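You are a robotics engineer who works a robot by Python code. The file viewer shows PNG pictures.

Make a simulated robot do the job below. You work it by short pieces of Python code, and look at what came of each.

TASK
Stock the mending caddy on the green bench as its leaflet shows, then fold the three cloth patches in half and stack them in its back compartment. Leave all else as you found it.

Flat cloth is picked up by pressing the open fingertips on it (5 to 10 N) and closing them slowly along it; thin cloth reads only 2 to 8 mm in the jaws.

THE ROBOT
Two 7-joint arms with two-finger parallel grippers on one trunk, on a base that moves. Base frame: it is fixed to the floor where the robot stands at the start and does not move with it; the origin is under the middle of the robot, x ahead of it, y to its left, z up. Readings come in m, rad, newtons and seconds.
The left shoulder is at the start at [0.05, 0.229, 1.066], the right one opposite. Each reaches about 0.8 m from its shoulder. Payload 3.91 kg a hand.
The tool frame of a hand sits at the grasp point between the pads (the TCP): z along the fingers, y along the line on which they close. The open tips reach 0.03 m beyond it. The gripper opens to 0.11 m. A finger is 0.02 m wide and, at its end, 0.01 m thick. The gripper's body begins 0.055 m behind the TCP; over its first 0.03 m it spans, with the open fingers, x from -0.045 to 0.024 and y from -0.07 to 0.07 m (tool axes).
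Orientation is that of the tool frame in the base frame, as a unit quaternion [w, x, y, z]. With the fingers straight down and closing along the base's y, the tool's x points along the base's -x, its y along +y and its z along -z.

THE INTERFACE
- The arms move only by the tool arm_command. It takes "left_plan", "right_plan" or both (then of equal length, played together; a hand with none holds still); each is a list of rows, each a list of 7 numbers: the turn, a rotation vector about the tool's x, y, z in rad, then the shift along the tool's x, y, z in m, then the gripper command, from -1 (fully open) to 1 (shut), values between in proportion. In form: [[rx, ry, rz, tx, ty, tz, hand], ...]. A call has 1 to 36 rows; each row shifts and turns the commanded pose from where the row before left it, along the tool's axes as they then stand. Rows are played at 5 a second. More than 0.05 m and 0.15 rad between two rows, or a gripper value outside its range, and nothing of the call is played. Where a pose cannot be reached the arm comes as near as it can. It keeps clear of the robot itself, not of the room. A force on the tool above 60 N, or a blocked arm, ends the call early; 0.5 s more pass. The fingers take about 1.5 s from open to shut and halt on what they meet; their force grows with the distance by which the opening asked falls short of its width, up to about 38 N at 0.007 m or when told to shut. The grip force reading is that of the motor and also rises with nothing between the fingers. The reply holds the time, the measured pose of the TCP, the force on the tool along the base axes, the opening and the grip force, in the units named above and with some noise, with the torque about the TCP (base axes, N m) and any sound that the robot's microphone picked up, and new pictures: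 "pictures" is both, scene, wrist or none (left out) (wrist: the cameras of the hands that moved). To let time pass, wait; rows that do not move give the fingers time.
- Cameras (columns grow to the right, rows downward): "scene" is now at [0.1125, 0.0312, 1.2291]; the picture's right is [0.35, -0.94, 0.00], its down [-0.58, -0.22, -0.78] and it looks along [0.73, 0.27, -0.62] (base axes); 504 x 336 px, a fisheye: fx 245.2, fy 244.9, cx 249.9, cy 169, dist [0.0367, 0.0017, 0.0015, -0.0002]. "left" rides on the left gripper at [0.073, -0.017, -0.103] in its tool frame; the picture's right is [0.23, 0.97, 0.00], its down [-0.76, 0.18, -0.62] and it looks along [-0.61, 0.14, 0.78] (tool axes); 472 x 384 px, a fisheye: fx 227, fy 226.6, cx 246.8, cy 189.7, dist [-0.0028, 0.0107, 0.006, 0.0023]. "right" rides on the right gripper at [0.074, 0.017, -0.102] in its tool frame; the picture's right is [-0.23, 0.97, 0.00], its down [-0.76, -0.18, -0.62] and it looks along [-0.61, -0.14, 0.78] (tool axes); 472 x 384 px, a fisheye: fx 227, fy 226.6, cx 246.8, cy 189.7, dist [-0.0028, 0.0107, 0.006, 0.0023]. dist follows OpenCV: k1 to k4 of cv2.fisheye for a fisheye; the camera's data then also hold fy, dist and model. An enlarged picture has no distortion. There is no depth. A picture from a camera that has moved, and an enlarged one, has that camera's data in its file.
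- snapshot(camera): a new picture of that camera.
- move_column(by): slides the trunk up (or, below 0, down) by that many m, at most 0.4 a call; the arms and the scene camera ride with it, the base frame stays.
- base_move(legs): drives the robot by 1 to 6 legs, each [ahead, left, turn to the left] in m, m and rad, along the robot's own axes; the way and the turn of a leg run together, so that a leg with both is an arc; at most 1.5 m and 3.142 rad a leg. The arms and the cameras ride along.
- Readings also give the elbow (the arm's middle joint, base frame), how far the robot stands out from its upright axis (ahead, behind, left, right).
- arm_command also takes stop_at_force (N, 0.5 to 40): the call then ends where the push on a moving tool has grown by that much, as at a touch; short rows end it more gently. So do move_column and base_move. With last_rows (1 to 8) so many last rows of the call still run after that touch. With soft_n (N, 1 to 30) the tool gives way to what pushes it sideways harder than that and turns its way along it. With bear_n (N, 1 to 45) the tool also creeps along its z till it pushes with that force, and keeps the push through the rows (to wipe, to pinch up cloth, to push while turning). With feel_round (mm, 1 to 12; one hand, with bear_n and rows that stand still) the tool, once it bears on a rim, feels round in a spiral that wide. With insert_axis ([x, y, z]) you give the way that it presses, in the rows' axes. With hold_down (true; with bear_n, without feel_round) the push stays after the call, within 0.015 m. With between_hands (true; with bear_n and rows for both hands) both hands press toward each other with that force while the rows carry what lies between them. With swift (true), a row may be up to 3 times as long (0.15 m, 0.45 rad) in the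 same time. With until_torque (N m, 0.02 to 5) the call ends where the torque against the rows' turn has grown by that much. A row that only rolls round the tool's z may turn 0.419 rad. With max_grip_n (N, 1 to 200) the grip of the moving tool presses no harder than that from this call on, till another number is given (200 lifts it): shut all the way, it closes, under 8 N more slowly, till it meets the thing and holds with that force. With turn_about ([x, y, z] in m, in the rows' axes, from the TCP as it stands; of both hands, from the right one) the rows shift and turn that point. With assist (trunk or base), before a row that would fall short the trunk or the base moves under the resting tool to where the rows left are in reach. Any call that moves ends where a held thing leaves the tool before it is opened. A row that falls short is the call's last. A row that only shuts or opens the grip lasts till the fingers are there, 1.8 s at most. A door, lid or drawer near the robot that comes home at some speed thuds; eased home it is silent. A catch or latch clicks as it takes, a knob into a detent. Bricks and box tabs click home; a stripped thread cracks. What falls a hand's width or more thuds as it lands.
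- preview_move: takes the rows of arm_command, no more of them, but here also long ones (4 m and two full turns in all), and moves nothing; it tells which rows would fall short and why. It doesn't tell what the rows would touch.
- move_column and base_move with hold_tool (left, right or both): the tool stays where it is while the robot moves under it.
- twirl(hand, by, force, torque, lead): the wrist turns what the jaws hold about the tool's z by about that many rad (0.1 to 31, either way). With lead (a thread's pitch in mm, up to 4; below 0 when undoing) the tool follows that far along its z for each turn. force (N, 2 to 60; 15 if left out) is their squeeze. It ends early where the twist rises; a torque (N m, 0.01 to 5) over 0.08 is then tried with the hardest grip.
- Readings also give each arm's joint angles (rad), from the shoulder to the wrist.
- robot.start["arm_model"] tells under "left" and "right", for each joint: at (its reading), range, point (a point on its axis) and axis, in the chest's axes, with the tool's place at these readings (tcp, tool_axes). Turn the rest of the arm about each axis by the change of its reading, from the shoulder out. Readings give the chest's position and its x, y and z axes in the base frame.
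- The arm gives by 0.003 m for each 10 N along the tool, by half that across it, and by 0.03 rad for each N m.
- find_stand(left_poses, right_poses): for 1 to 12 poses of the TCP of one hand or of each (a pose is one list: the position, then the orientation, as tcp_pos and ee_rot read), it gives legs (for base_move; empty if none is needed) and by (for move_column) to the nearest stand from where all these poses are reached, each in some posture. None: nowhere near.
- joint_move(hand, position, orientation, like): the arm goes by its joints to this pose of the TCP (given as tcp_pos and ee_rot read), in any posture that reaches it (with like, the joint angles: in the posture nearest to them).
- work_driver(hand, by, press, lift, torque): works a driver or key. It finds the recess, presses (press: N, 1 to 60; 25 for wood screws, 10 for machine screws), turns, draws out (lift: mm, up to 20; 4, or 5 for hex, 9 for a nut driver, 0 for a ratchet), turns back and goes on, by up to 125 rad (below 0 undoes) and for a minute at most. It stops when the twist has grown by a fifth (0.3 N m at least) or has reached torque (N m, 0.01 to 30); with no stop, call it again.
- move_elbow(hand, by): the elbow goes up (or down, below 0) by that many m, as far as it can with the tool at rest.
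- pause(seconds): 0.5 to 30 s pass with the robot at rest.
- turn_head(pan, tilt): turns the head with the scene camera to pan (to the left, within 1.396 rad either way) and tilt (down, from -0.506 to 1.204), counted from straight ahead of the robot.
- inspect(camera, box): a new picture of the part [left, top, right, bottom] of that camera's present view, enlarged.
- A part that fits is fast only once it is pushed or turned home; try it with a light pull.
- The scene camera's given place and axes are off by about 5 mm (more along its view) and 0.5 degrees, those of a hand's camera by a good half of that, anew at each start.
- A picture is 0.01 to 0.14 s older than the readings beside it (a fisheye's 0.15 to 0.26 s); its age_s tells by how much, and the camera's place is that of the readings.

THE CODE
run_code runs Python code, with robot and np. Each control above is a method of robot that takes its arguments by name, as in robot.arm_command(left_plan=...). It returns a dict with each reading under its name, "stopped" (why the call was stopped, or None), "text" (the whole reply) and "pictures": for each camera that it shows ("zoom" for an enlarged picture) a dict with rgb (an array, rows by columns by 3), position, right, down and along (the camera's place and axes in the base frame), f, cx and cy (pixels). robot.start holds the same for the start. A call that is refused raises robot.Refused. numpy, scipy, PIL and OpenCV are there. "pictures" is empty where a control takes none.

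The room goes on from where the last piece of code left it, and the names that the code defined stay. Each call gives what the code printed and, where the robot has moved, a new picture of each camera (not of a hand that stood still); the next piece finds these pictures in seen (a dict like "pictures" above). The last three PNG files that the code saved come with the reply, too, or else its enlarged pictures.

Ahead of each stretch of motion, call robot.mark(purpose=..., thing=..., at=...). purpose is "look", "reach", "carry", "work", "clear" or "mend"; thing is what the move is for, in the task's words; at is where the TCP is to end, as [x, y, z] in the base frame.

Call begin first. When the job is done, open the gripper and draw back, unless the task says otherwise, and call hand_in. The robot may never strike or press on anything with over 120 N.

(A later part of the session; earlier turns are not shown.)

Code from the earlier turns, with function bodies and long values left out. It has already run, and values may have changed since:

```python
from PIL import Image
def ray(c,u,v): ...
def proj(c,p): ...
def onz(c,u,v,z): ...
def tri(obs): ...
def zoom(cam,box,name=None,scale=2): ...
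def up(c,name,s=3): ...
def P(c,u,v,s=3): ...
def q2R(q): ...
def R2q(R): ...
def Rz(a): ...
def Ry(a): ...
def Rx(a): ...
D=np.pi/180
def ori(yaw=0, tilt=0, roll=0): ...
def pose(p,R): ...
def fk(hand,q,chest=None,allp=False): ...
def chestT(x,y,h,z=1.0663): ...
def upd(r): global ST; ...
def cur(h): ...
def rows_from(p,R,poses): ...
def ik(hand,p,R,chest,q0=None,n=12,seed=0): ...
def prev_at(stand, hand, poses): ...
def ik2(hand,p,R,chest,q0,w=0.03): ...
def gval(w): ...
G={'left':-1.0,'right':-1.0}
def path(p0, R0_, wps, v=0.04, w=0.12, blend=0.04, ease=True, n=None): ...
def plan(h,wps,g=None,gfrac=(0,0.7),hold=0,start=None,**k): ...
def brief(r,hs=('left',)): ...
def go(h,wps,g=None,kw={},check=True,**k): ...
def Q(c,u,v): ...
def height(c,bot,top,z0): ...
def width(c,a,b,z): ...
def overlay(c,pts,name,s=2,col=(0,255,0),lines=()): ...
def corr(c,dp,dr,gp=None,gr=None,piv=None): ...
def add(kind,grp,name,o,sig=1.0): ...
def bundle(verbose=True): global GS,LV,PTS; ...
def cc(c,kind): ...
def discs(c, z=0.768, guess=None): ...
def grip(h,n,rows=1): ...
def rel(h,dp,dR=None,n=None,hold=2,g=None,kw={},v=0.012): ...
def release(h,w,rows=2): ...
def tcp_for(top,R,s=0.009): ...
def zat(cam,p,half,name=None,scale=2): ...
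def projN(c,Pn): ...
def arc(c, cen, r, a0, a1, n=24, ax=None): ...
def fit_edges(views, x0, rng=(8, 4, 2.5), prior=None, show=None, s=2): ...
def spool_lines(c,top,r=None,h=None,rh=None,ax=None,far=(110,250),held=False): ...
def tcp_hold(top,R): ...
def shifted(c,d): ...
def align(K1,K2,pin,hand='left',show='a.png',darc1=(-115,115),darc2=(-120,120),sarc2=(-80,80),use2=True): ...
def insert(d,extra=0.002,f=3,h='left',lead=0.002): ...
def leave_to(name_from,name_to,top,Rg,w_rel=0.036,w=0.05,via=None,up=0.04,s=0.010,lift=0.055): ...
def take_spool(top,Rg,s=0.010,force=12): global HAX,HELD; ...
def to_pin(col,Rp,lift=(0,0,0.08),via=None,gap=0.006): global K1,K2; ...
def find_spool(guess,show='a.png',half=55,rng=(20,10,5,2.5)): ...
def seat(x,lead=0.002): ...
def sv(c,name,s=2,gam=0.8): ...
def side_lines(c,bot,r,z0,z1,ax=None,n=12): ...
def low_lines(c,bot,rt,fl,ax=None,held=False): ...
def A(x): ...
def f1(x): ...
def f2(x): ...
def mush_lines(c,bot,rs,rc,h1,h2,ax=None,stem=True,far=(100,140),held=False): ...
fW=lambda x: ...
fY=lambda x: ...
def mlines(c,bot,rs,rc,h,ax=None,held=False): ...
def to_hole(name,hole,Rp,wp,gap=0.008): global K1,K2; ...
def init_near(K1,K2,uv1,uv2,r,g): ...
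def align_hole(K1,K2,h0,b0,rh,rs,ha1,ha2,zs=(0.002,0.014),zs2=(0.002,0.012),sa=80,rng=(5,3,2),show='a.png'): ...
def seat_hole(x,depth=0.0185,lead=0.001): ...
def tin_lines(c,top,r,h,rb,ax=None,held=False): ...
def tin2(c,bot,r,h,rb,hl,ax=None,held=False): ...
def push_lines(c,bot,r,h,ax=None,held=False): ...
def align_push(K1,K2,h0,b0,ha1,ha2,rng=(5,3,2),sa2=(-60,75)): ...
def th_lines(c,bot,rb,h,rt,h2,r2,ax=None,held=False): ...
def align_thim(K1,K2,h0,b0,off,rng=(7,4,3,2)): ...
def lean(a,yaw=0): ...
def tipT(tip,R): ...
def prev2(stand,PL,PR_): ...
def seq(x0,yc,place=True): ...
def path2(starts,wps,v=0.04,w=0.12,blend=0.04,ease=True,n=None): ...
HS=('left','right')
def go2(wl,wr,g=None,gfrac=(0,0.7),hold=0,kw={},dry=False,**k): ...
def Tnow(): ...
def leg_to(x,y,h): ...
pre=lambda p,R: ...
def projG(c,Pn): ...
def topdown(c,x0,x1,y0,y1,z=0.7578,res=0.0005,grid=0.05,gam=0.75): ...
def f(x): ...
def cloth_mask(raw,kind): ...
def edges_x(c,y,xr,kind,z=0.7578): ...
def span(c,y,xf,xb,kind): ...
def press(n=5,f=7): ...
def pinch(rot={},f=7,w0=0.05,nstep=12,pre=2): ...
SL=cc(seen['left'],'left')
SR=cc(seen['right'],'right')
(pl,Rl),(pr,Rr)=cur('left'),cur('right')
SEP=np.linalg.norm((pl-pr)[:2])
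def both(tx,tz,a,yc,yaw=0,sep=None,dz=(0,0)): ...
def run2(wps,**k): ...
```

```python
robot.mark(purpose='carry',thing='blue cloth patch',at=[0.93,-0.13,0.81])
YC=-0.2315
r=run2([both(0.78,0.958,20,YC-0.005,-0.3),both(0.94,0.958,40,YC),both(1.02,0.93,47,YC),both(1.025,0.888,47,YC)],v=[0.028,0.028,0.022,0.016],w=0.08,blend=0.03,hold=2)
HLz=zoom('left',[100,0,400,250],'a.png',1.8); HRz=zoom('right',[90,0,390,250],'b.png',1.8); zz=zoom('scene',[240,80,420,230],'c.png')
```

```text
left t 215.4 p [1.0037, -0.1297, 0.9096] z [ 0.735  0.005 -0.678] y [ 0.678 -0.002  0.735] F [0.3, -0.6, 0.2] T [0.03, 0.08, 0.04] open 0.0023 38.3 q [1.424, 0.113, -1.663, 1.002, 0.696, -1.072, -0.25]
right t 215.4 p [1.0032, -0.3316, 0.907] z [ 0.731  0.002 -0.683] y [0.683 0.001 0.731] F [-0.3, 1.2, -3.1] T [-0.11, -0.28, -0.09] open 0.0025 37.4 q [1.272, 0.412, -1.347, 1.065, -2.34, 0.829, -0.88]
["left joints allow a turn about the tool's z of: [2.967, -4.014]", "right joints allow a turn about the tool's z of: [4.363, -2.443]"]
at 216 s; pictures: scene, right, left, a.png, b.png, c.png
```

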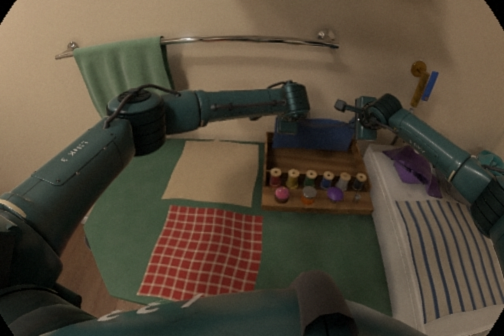

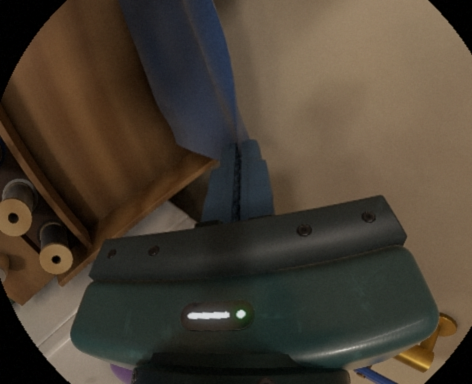

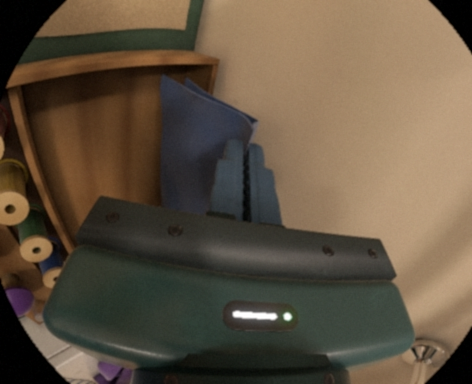

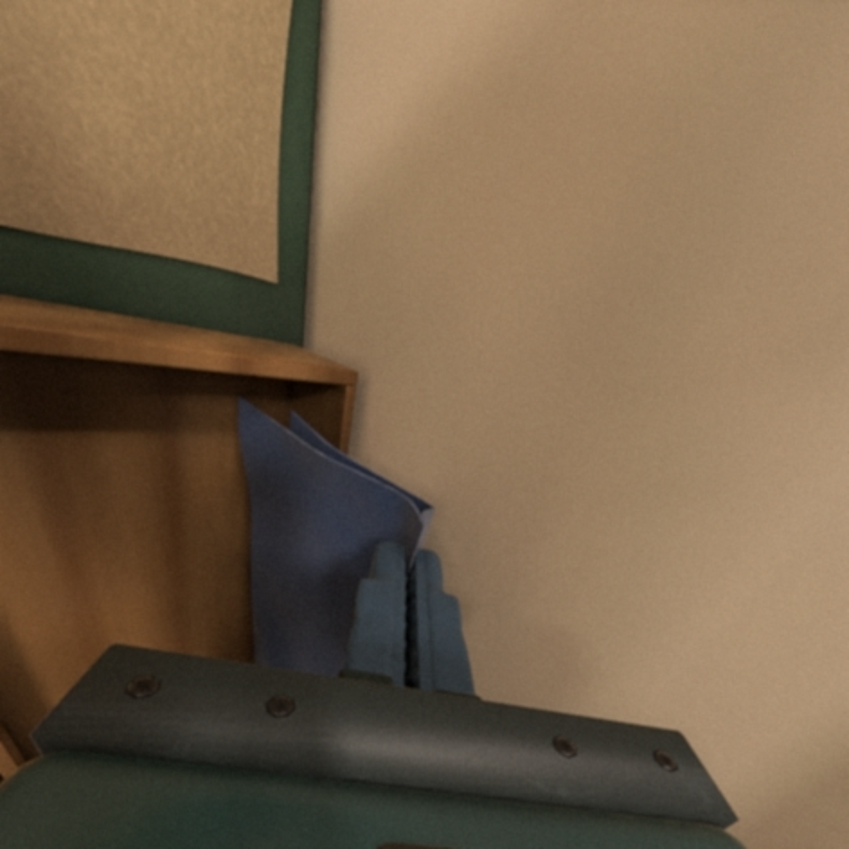

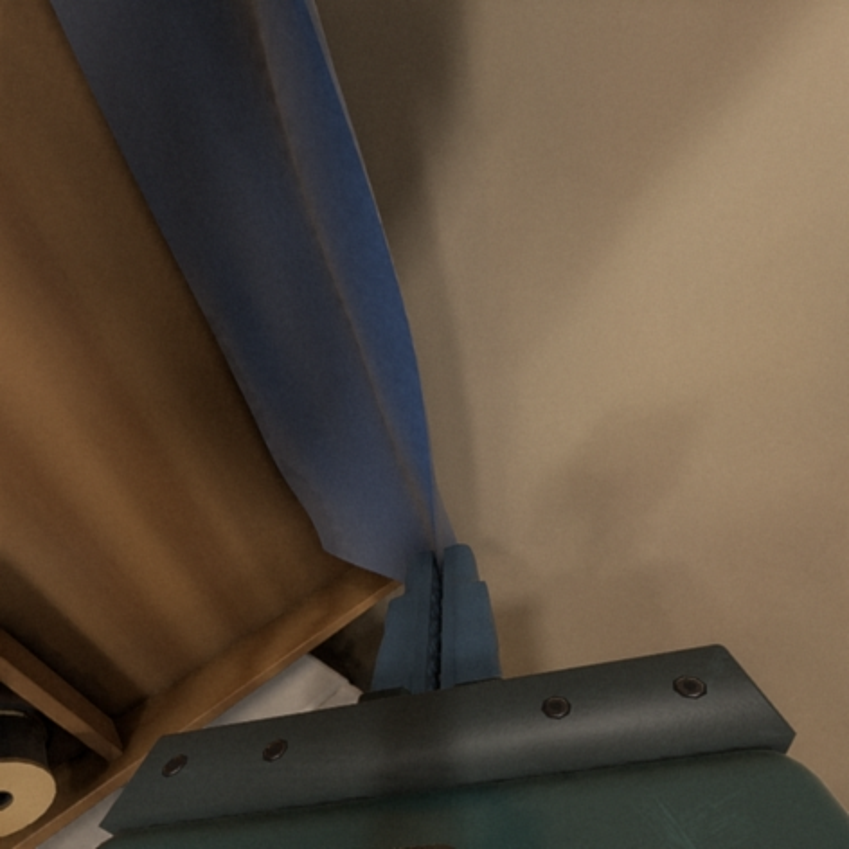

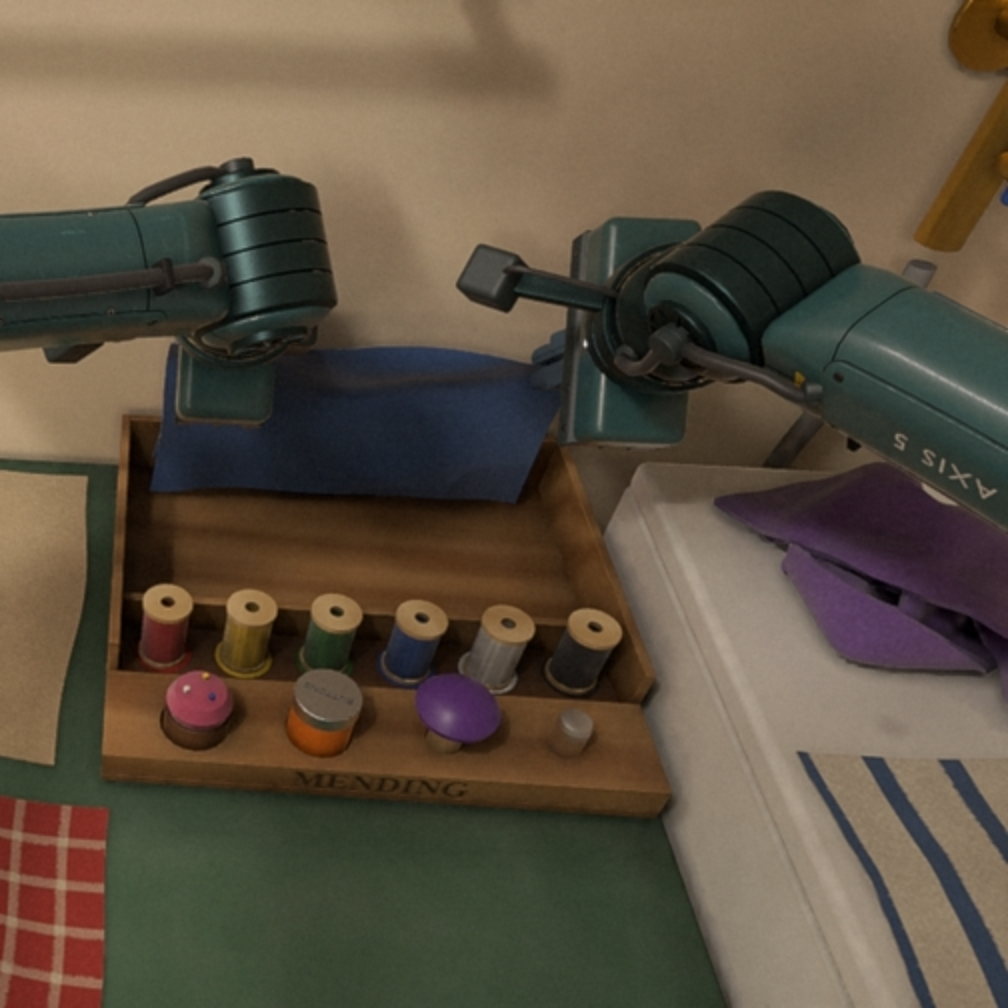

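```python
cl,cr,cs=cc(HLz,'left'),cc(HRz,'right'),cc(zz,'scene')
print('L corner',tri([P(cl,240,398,1.8),Q(cs,152,488)])); print('R corner',tri([P(cr,325,550,1.8),Q(cs,517,502)]))
print('caddy BL',tri([P(cl,358,371,1.8),Q(cs,122,415)]), onz(*P(cl,358,371,1.8),0.8068),onz(*Q(cs,122,415),0.8068)); print('caddy BR',onz(*P(cr,403,583,1.8),0.8068))
print('floor corner L',onz(*P(cl,291,381,1.8),0.766),'2nd layer',onz(*P(cl,291,411,1.8),0.783))
print('divider R',onz(*P(cr,122,750,1.8),0.8013))
```

```text
L corner (array([ 1.0272, -0.1026,  0.7694]), [array([0.2, 0.4]), array([-0.2,  0.1])])
R corner (array([ 1.0339, -0.3508,  0.7691]), [array([1. , 2.5]), array([-2.2,  0.1])])
caddy BL (array([ 1.0718, -0.0798,  0.798 ]), [array([-0.4, -1.2]), array([ 0.6, -0.3])]) [ 1.0643 -0.0793  0.8068] [ 1.0593 -0.079   0.8068]
caddy BR [ 1.0551 -0.375   0.8068]
floor corner L [ 1.057  -0.0938  0.766 ] 2nd layer [ 1.0458 -0.1034  0.783 ]
divider R [ 0.9006 -0.3655  0.8013]
at 216 s; pictures: none, as the robot has not moved
```

```python
robot.mark(purpose='carry',thing='blue cloth patch',at=[0.922,-0.13,0.81])
r=run2([both(1.013,0.879,45,YC),both(0.985,0.847,38,YC),both(0.955,0.811,29,YC),both(0.933,0.783,20,YC)],v=0.011,w=0.05,blend=0.01,hold=1,kw=dict(stop_at_force=8))
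HLz=zoom('left',[100,30,440,270],'a.png',1.8); HRz=zoom('right',[100,0,440,260],'b.png',1.8); zz=zoom('scene',[240,100,400,230],'c.png')
```

```text
left t 221.4 p [0.9217, -0.1306, 0.8115] z [ 0.34  -0.003 -0.94 ] y [ 0.94  -0.001  0.34 ] F [-0.1, -0.8, 0.7] T [0.05, -0.03, 0.02] open 0.0023 38.0 q [1.286, 0.099, -1.583, 0.963, 1.044, -1.206, -0.463]
right t 221.4 p [0.9225, -0.3328, 0.8113] z [ 0.344 -0.001 -0.939] y [0.939 0.    0.344] F [-0.3, 0.9, -1.3] T [-0.07, -0.13, -0.01] open 0.0025 38.2 q [1.206, 0.401, -1.388, 1.031, -2.058, 1.126, -1.035]
["left joints allow a turn about the tool's z of: [2.618, -4.014]", "right joints allow a turn about the tool's z of: [4.363, -1.92]"]
at 221 s; pictures: scene, right, left, a.png, b.png, c.png
```

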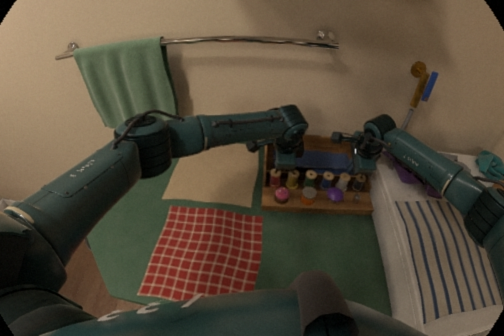

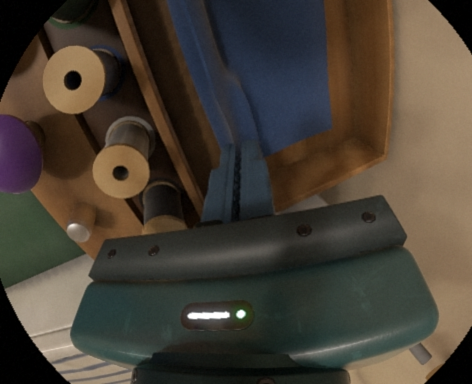

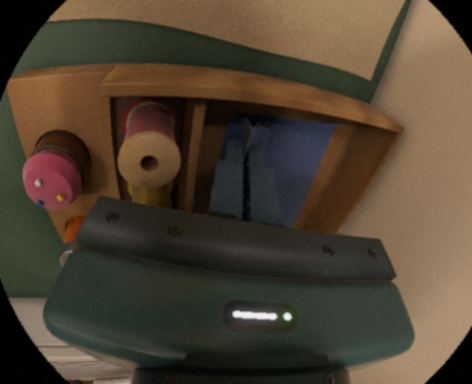

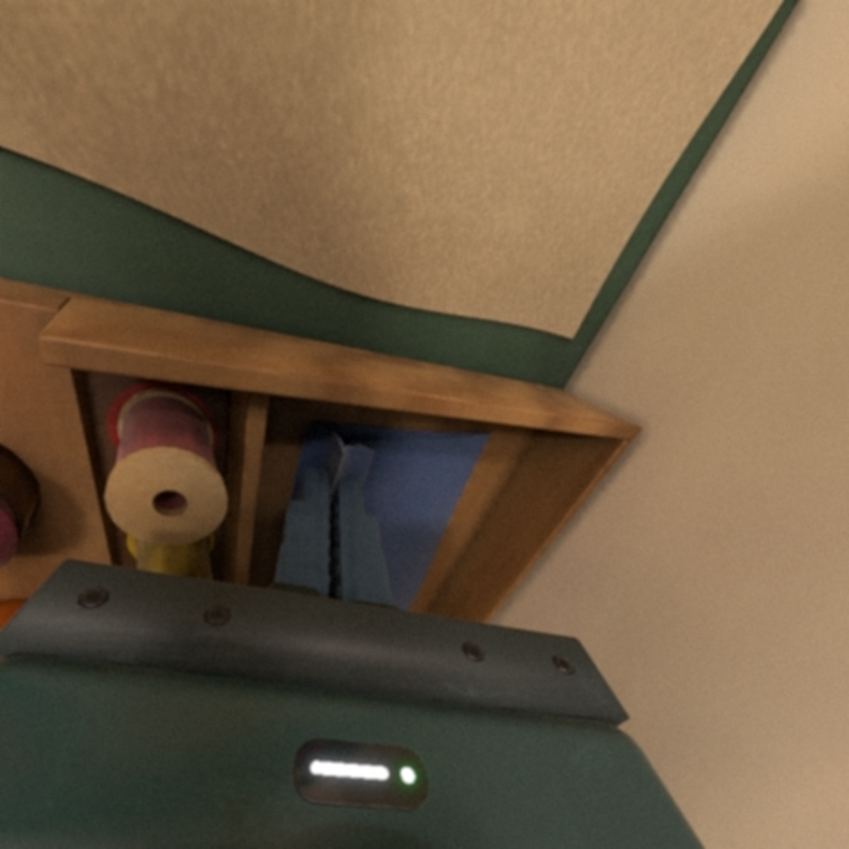

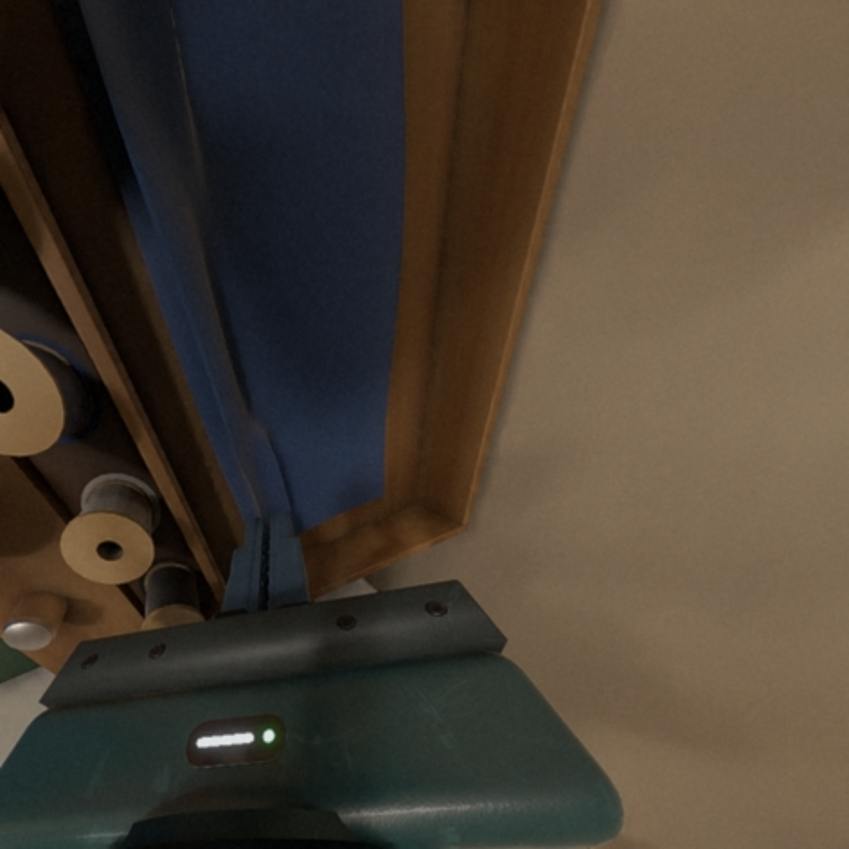

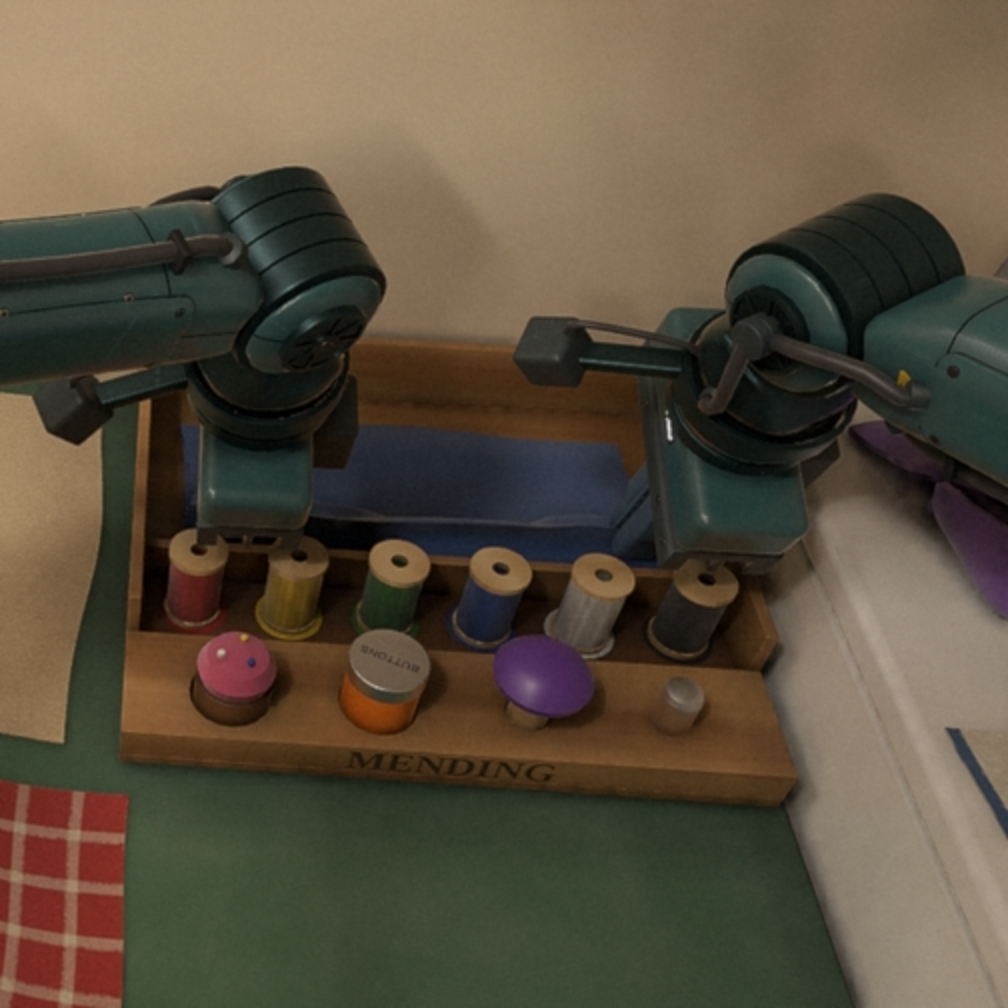

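```python
def zg(cam,box,name,s=2,gam=0.55):
    z=zoom(cam,box); sv(z,name,s,gam); return cc(z,cam)
z1=zg('left',[205,90,345,200],'a.png',2.5); z2=zg('right',[130,0,350,190],'b.png',2.2); z3_=zg('scene',[265,135,365,185],'c.png',2.5)
```

```text
at 221 s; pictures: a.png, b.png, c.png
```

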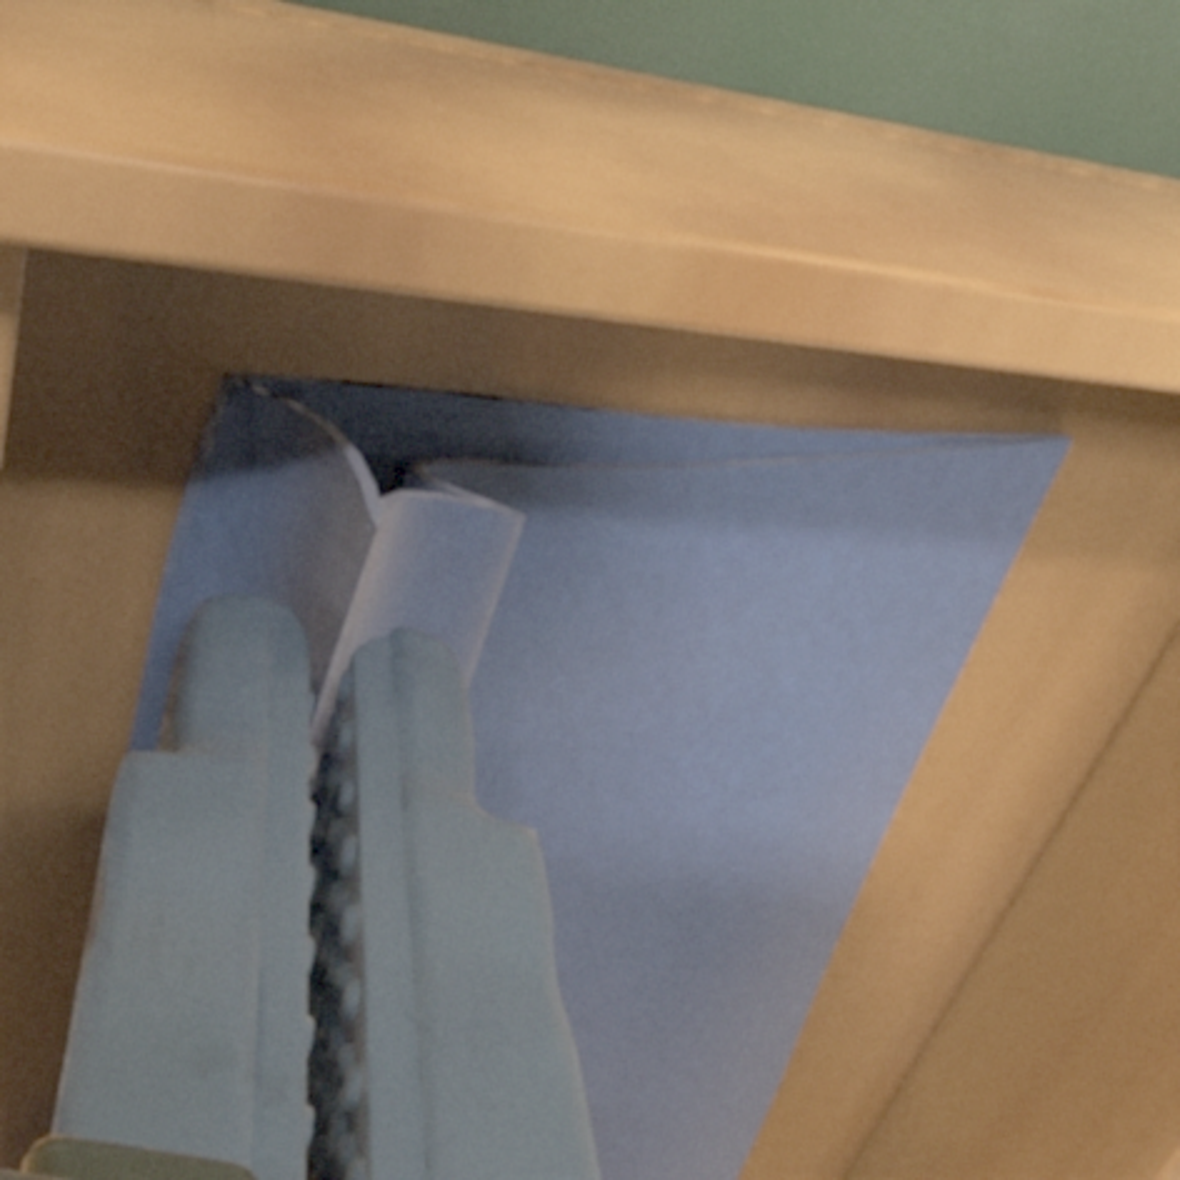

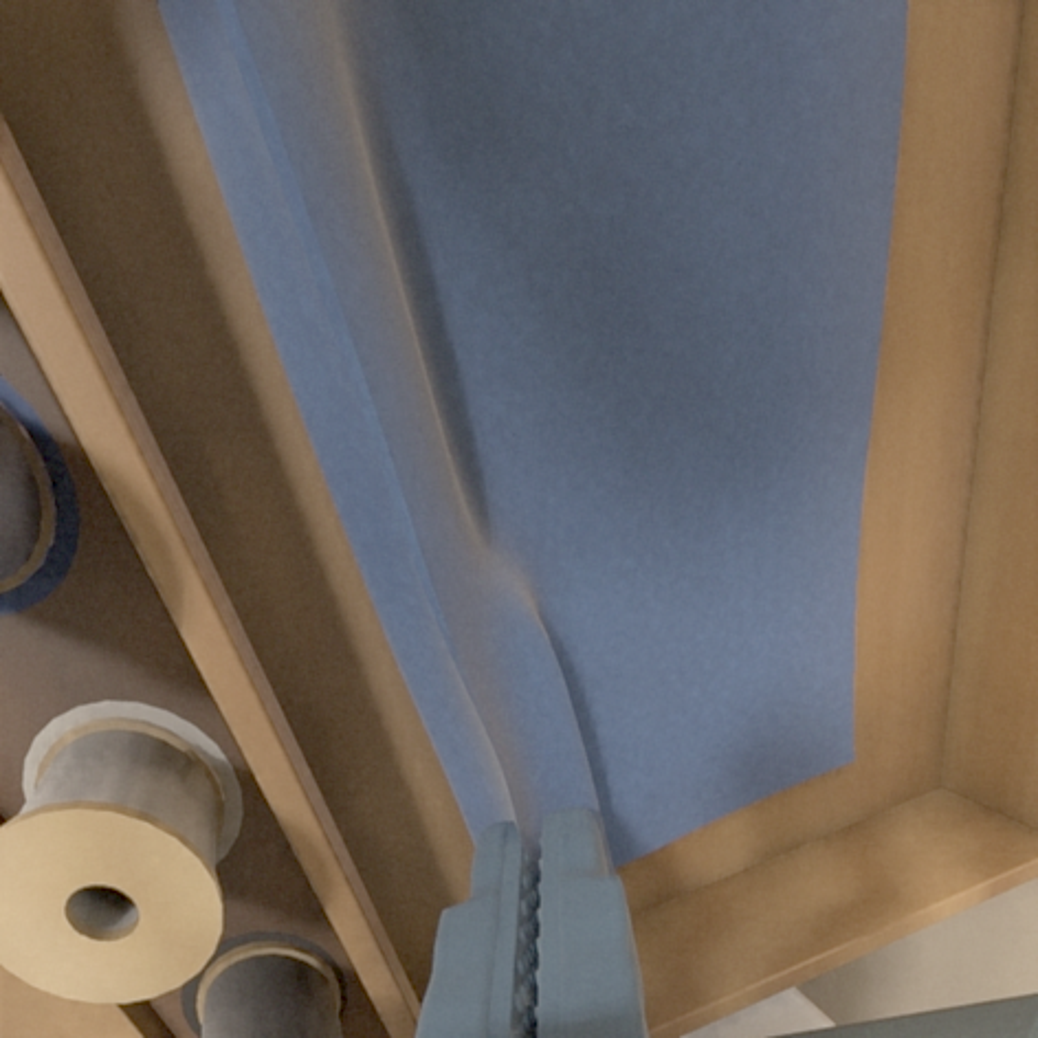

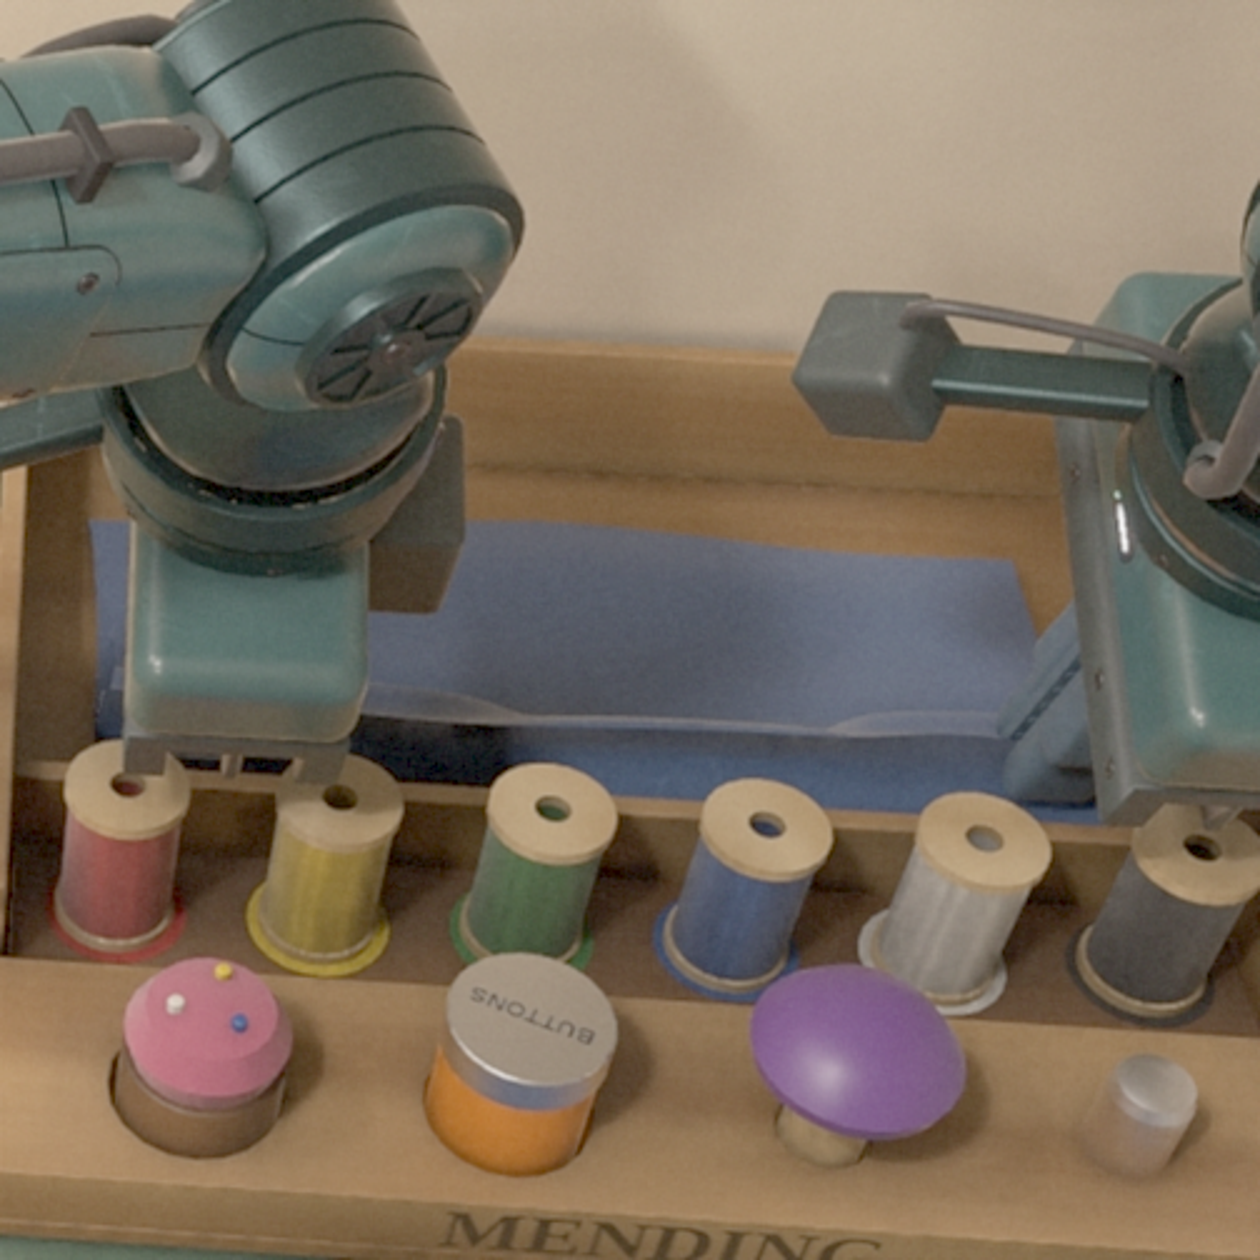

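```python
import inspect as _i
for cam in ['scene','left','right']:
    c=robot.snapshot(camera=cam)['pictures'][cam]
zs=zat('scene',(0.96,-0.23,0.77),75,'a_s.png',2)
zl=zat('left',(0.96,-0.13,0.77),110,'a_l.png',2)
zr=zat('right',(0.96,-0.33,0.77),110,'a_r.png',2)
for h in HS: print(cur(h))
```

```text
(array([ 0.9217, -0.1306,  0.8115]), array([[ 0.0019,  0.9405,  0.3399],
       [ 1.    , -0.0009, -0.003 ],
       [-0.0025,  0.3399, -0.9405]]))
(array([ 0.9225, -0.3328,  0.8113]), array([[ 0.0002,  0.939 ,  0.3441],
       [ 1.    ,  0.0002, -0.0014],
       [-0.0014,  0.3441, -0.9389]]))
at 221 s; pictures: a_s.png, a_l.png, a_r.png
```

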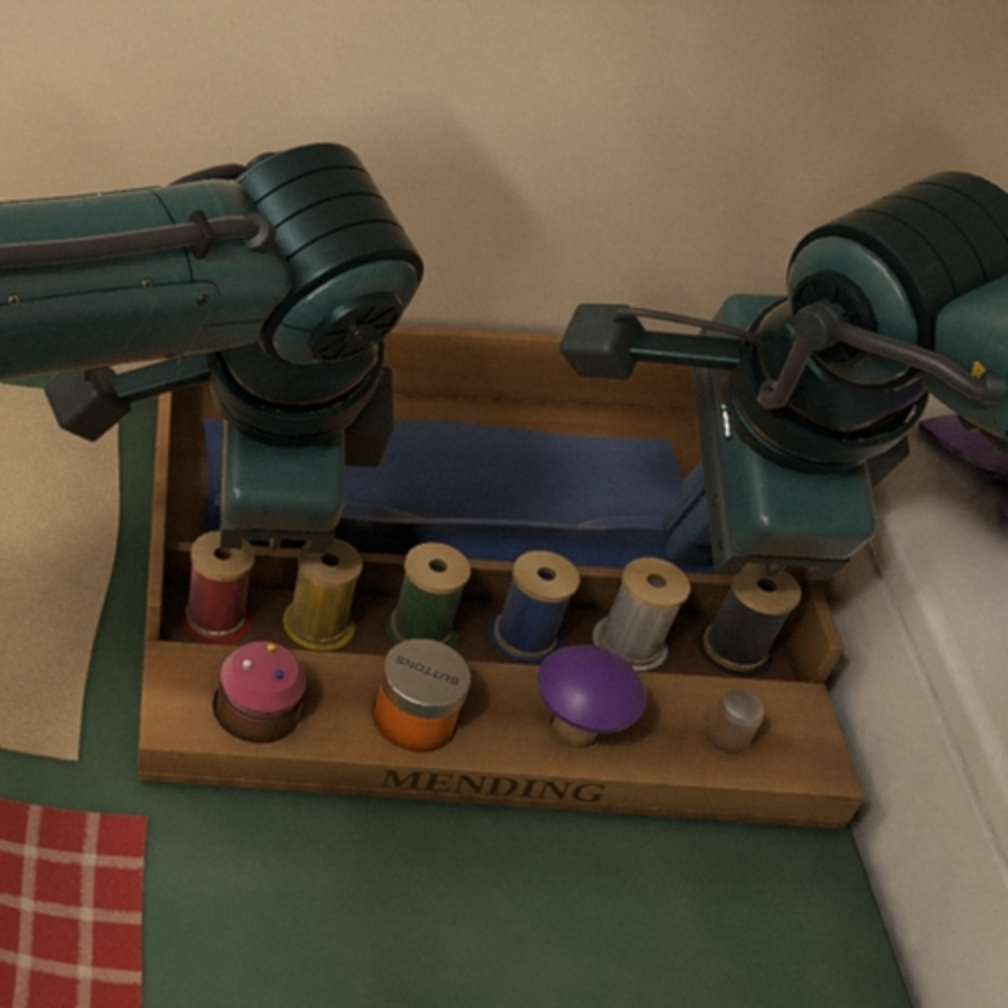

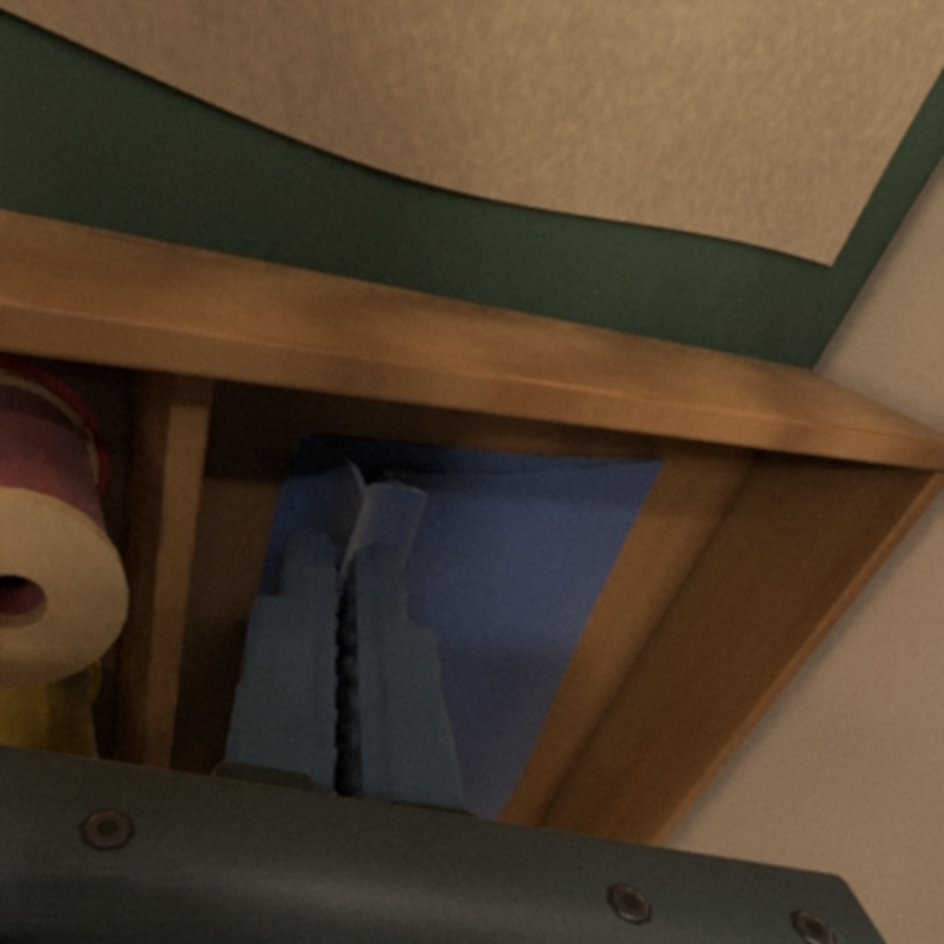

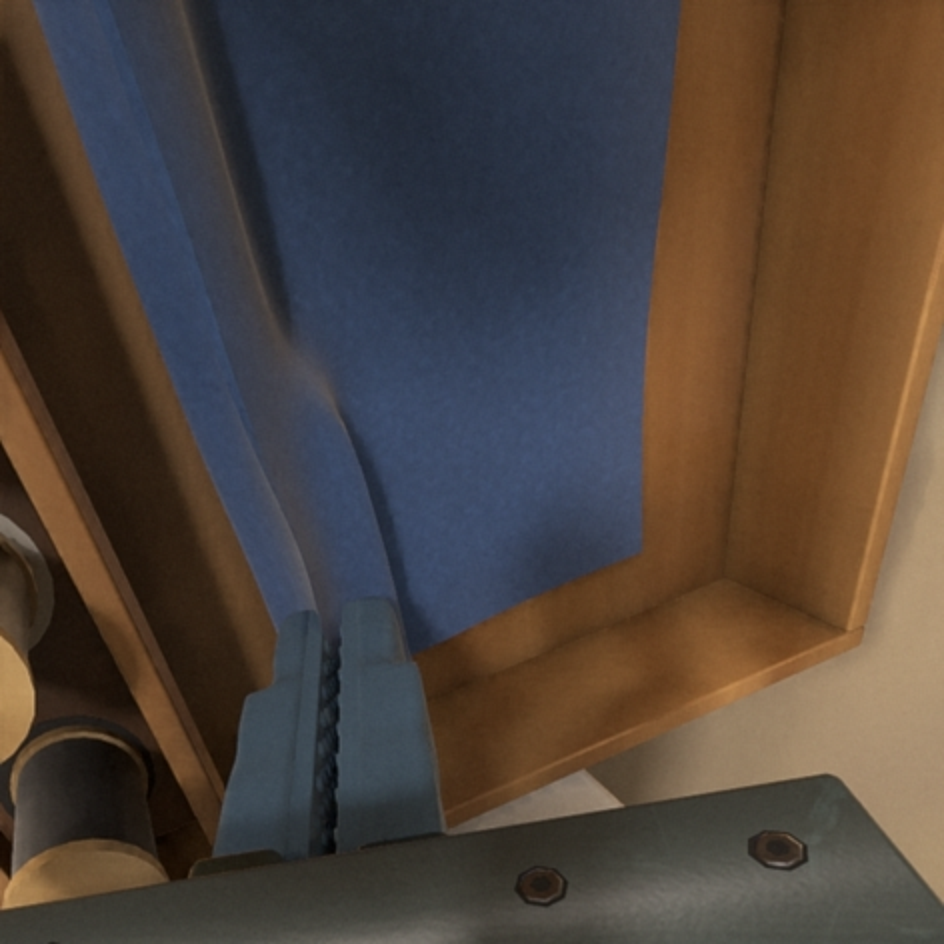

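```python
def tooluv(c,h,u,v,xt=0.01):
    p,R=cur(h); o=np.array(c['position']); d=np.array(c['along'])+np.array(c['right'])*((u/2-c['cx'])/c['f'])+np.array(c['down'])*((v/2-c['cy'])/c['f'])
    o=R.T@(o-p); d=R.T@d; t=(xt-o[0])/d[0]; return np.round(o+t*d,4)
print(zr['rgb'].shape)
for uv in [(280,615),(318,612),(272,688),(247,697),(232,775),(215,855),(345,600),(392,600),(400,662),(418,662),(432,760),(443,830)]:
    print(uv,tooluv(zr,'right',*uv))
def onz2(c,u,v,z):
    o=np.array(c['position']); d=np.array(c['along'])+np.array(c['right'])*((u/2-c['cx'])/c['f'])+np.array(c['down'])*((v/2-c['cy'])/c['f'])
    return np.round(o+d*(z-o[2])/d[2],4)
print('divider R',onz2(zr,0,320,0.801),onz2(zr,222,790,0.801))
print('divider L',onz2(zl,212,385,0.801),onz2(zl,172,760,0.801))
print('corner R',onz2(zr,641,552,0.768),'edge',onz2(zr,680,5,0.768),'bulge',onz2(zr,272,625,0.769),onz2(zr,40,5,0.769))
print('corner L',onz2(zl,661,461,0.768),'edge',onz2(zl,500,815,0.768),'bulge',onz2(zl,303,440,0.769),onz2(zl,262,590,0.769))
print('floor back R',onz2(zr,722,580,0.766),'L',onz2(zl,755,455,0.766))
for tx,tz,a in [(0.918,0.783,10),(0.914,0.781,3),(0.912,0.781,0)]:
    run2([both(tx,tz,a,YC)],dry=True)
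```

```text
(472, 472, 3)
(280, 615) [ 0.01   -0.0112  0.0296]
(318, 612) [ 0.01   -0.0028  0.0273]
(272, 688) [ 0.01   -0.0102  0.0015]
(247, 697) [ 0.01   -0.0147  0.0002]
(232, 775) [ 0.01   -0.0144 -0.0212]
(215, 855) [ 0.01   -0.0144 -0.0379]
(345, 600) [0.01   0.0028 0.0301]
(392, 600) [0.01   0.0125 0.0257]
(400, 662) [0.01   0.0129 0.0017]
(418, 662) [0.01   0.016  0.0006]
(432, 760) [ 0.01    0.0161 -0.0261]
(443, 830) [ 0.01    0.0163 -0.0402]
divider R [ 0.8974 -0.2614  0.801 ] [ 0.8976 -0.3433  0.801 ]
divider L [ 0.8971 -0.0887  0.801 ] [ 0.8974 -0.1628  0.801 ]
corner R [ 1.0196 -0.348   0.768 ] edge [ 1.0251 -0.247   0.768 ] bulge [ 0.9211 -0.3294  0.769 ] [ 0.9184 -0.2296  0.769 ]
corner L [ 1.0193 -0.1047  0.768 ] edge [ 1.0288 -0.2413  0.768 ] bulge [ 0.9243 -0.1076  0.769 ] [ 0.9214 -0.1431  0.769 ]
floor back R [ 1.0489 -0.3679  0.766 ] L [ 1.0525 -0.1013  0.766 ]
PREVIEW 4 every row is in reach
PREVIEW 5 every row is in reach
PREVIEW 5 every row is in reach
at 221 s; pictures: scene
```

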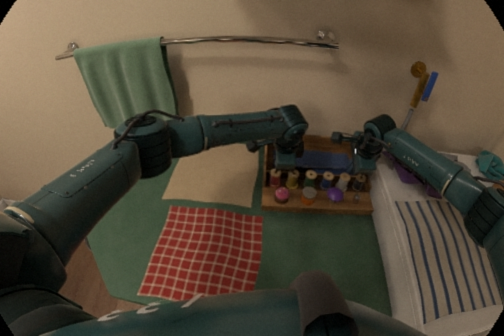

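```python
robot.mark(purpose='work',thing='blue cloth patch',at=[float(a) for a in both(0.916,0.781,3,YC)[0][0]])
r=run2([both(0.916,0.781,3,YC)],v=0.008,w=0.06,kw=dict(stop_at_force=8))
zl=zat('left',(0.96,-0.13,0.77),110,'a_l.png',2)
zr=zat('right',(0.96,-0.33,0.77),110,'a_r.png',2)
```

```text
left t 223.3 p [0.9146, -0.1301, 0.8123] z [ 0.051  0.003 -0.999] y [ 0.999 -0.001  0.051] F [-0.3, 0.0, 3.3] T [0.02, -0.01, 0.0] open 0.0023 38.3 q [1.295, -0.066, -1.463, 0.557, 1.279, -1.368, -0.801]
right t 223.3 p [0.9138, -0.3328, 0.811] z [ 0.051  0.003 -0.999] y [0.999 0.003 0.051] F [0.2, 0.1, 0.2] T [-0.03, -0.04, 0.0] open 0.0025 37.7 q [1.272, 0.199, -1.363, 0.618, -1.869, 1.367, -1.297]
["left joints allow a turn about the tool's z of: [2.094, -3.84]", "right joints allow a turn about the tool's z of: [4.363, -1.571]"]
at 223 s; pictures: scene, right, left, a_l.png, a_r.png
```

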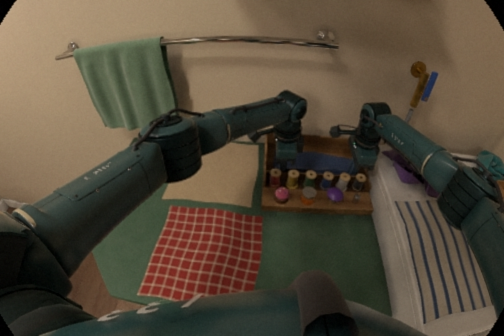

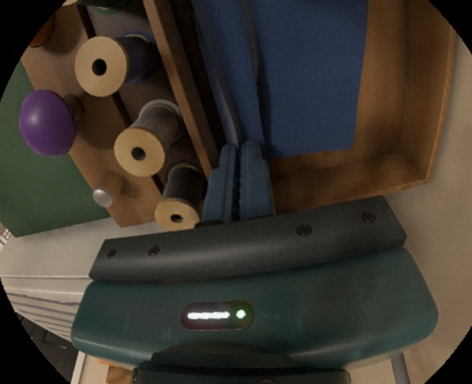

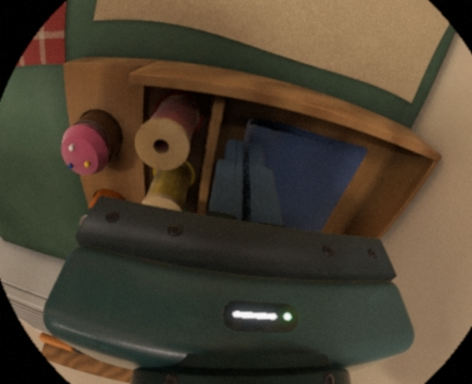

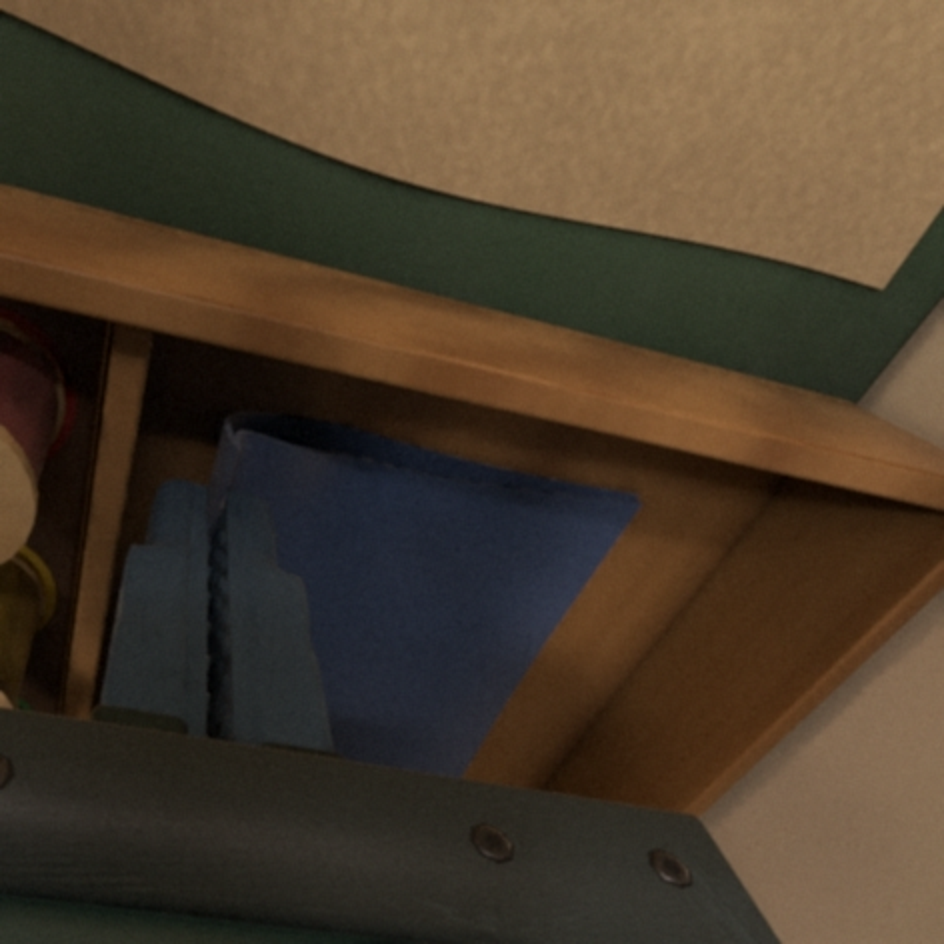

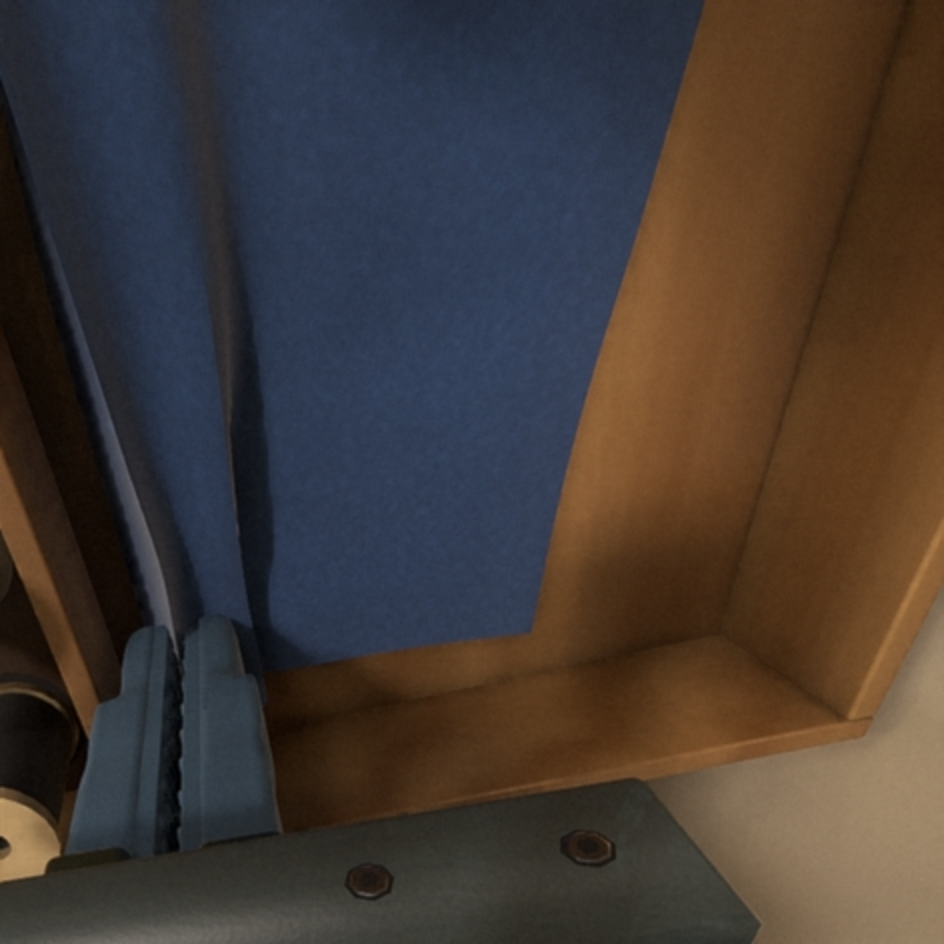

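```python
print('corner R',onz2(zr,531,632,0.768),'edge',onz2(zr,700,5,0.768),'side',onz2(zr,265,672,0.768),'pleat',onz2(zr,270,560,0.768),onz2(zr,240,560,0.775),onz2(zr,230,400,0.775),'front',onz2(zr,140,610,0.772),onz2(zr,5,90,0.772))
print('corner L',onz2(zl,640,496,0.768),'edge',onz2(zl,465,775,0.768),'front',onz2(zl,225,418,0.772))
print('floor back R',onz2(zr,722,637,0.766),'L',onz2(zl,782,478,0.766))
z1=zg('right',[200,30,310,170],'a_r.png',2,0.5)
z2=zg('left',[210,100,330,190],'a_l.png',2,0.5)
zs=zat('scene',(0.96,-0.23,0.77),50,'a_s.png',2)
```

```text
corner R [ 1.0018 -0.3546  0.768 ] edge [ 1.0185 -0.2484  0.768 ] side [ 0.9332 -0.349   0.768 ] pleat [ 0.9392 -0.3196  0.768 ] [ 0.9321 -0.3151  0.775 ] [ 0.936  -0.2837  0.775 ] front [ 0.9069 -0.3224  0.772 ] [ 0.9105 -0.2347  0.772 ]
corner L [ 1.019  -0.1091  0.768 ] edge [ 1.022  -0.2126  0.768 ] front [ 0.9158 -0.1092  0.772 ]
floor back R [ 1.0539 -0.3704  0.766 ] L [ 1.0528 -0.0984  0.766 ]
at 223 s; pictures: a_r.png, a_l.png, a_s.png
```

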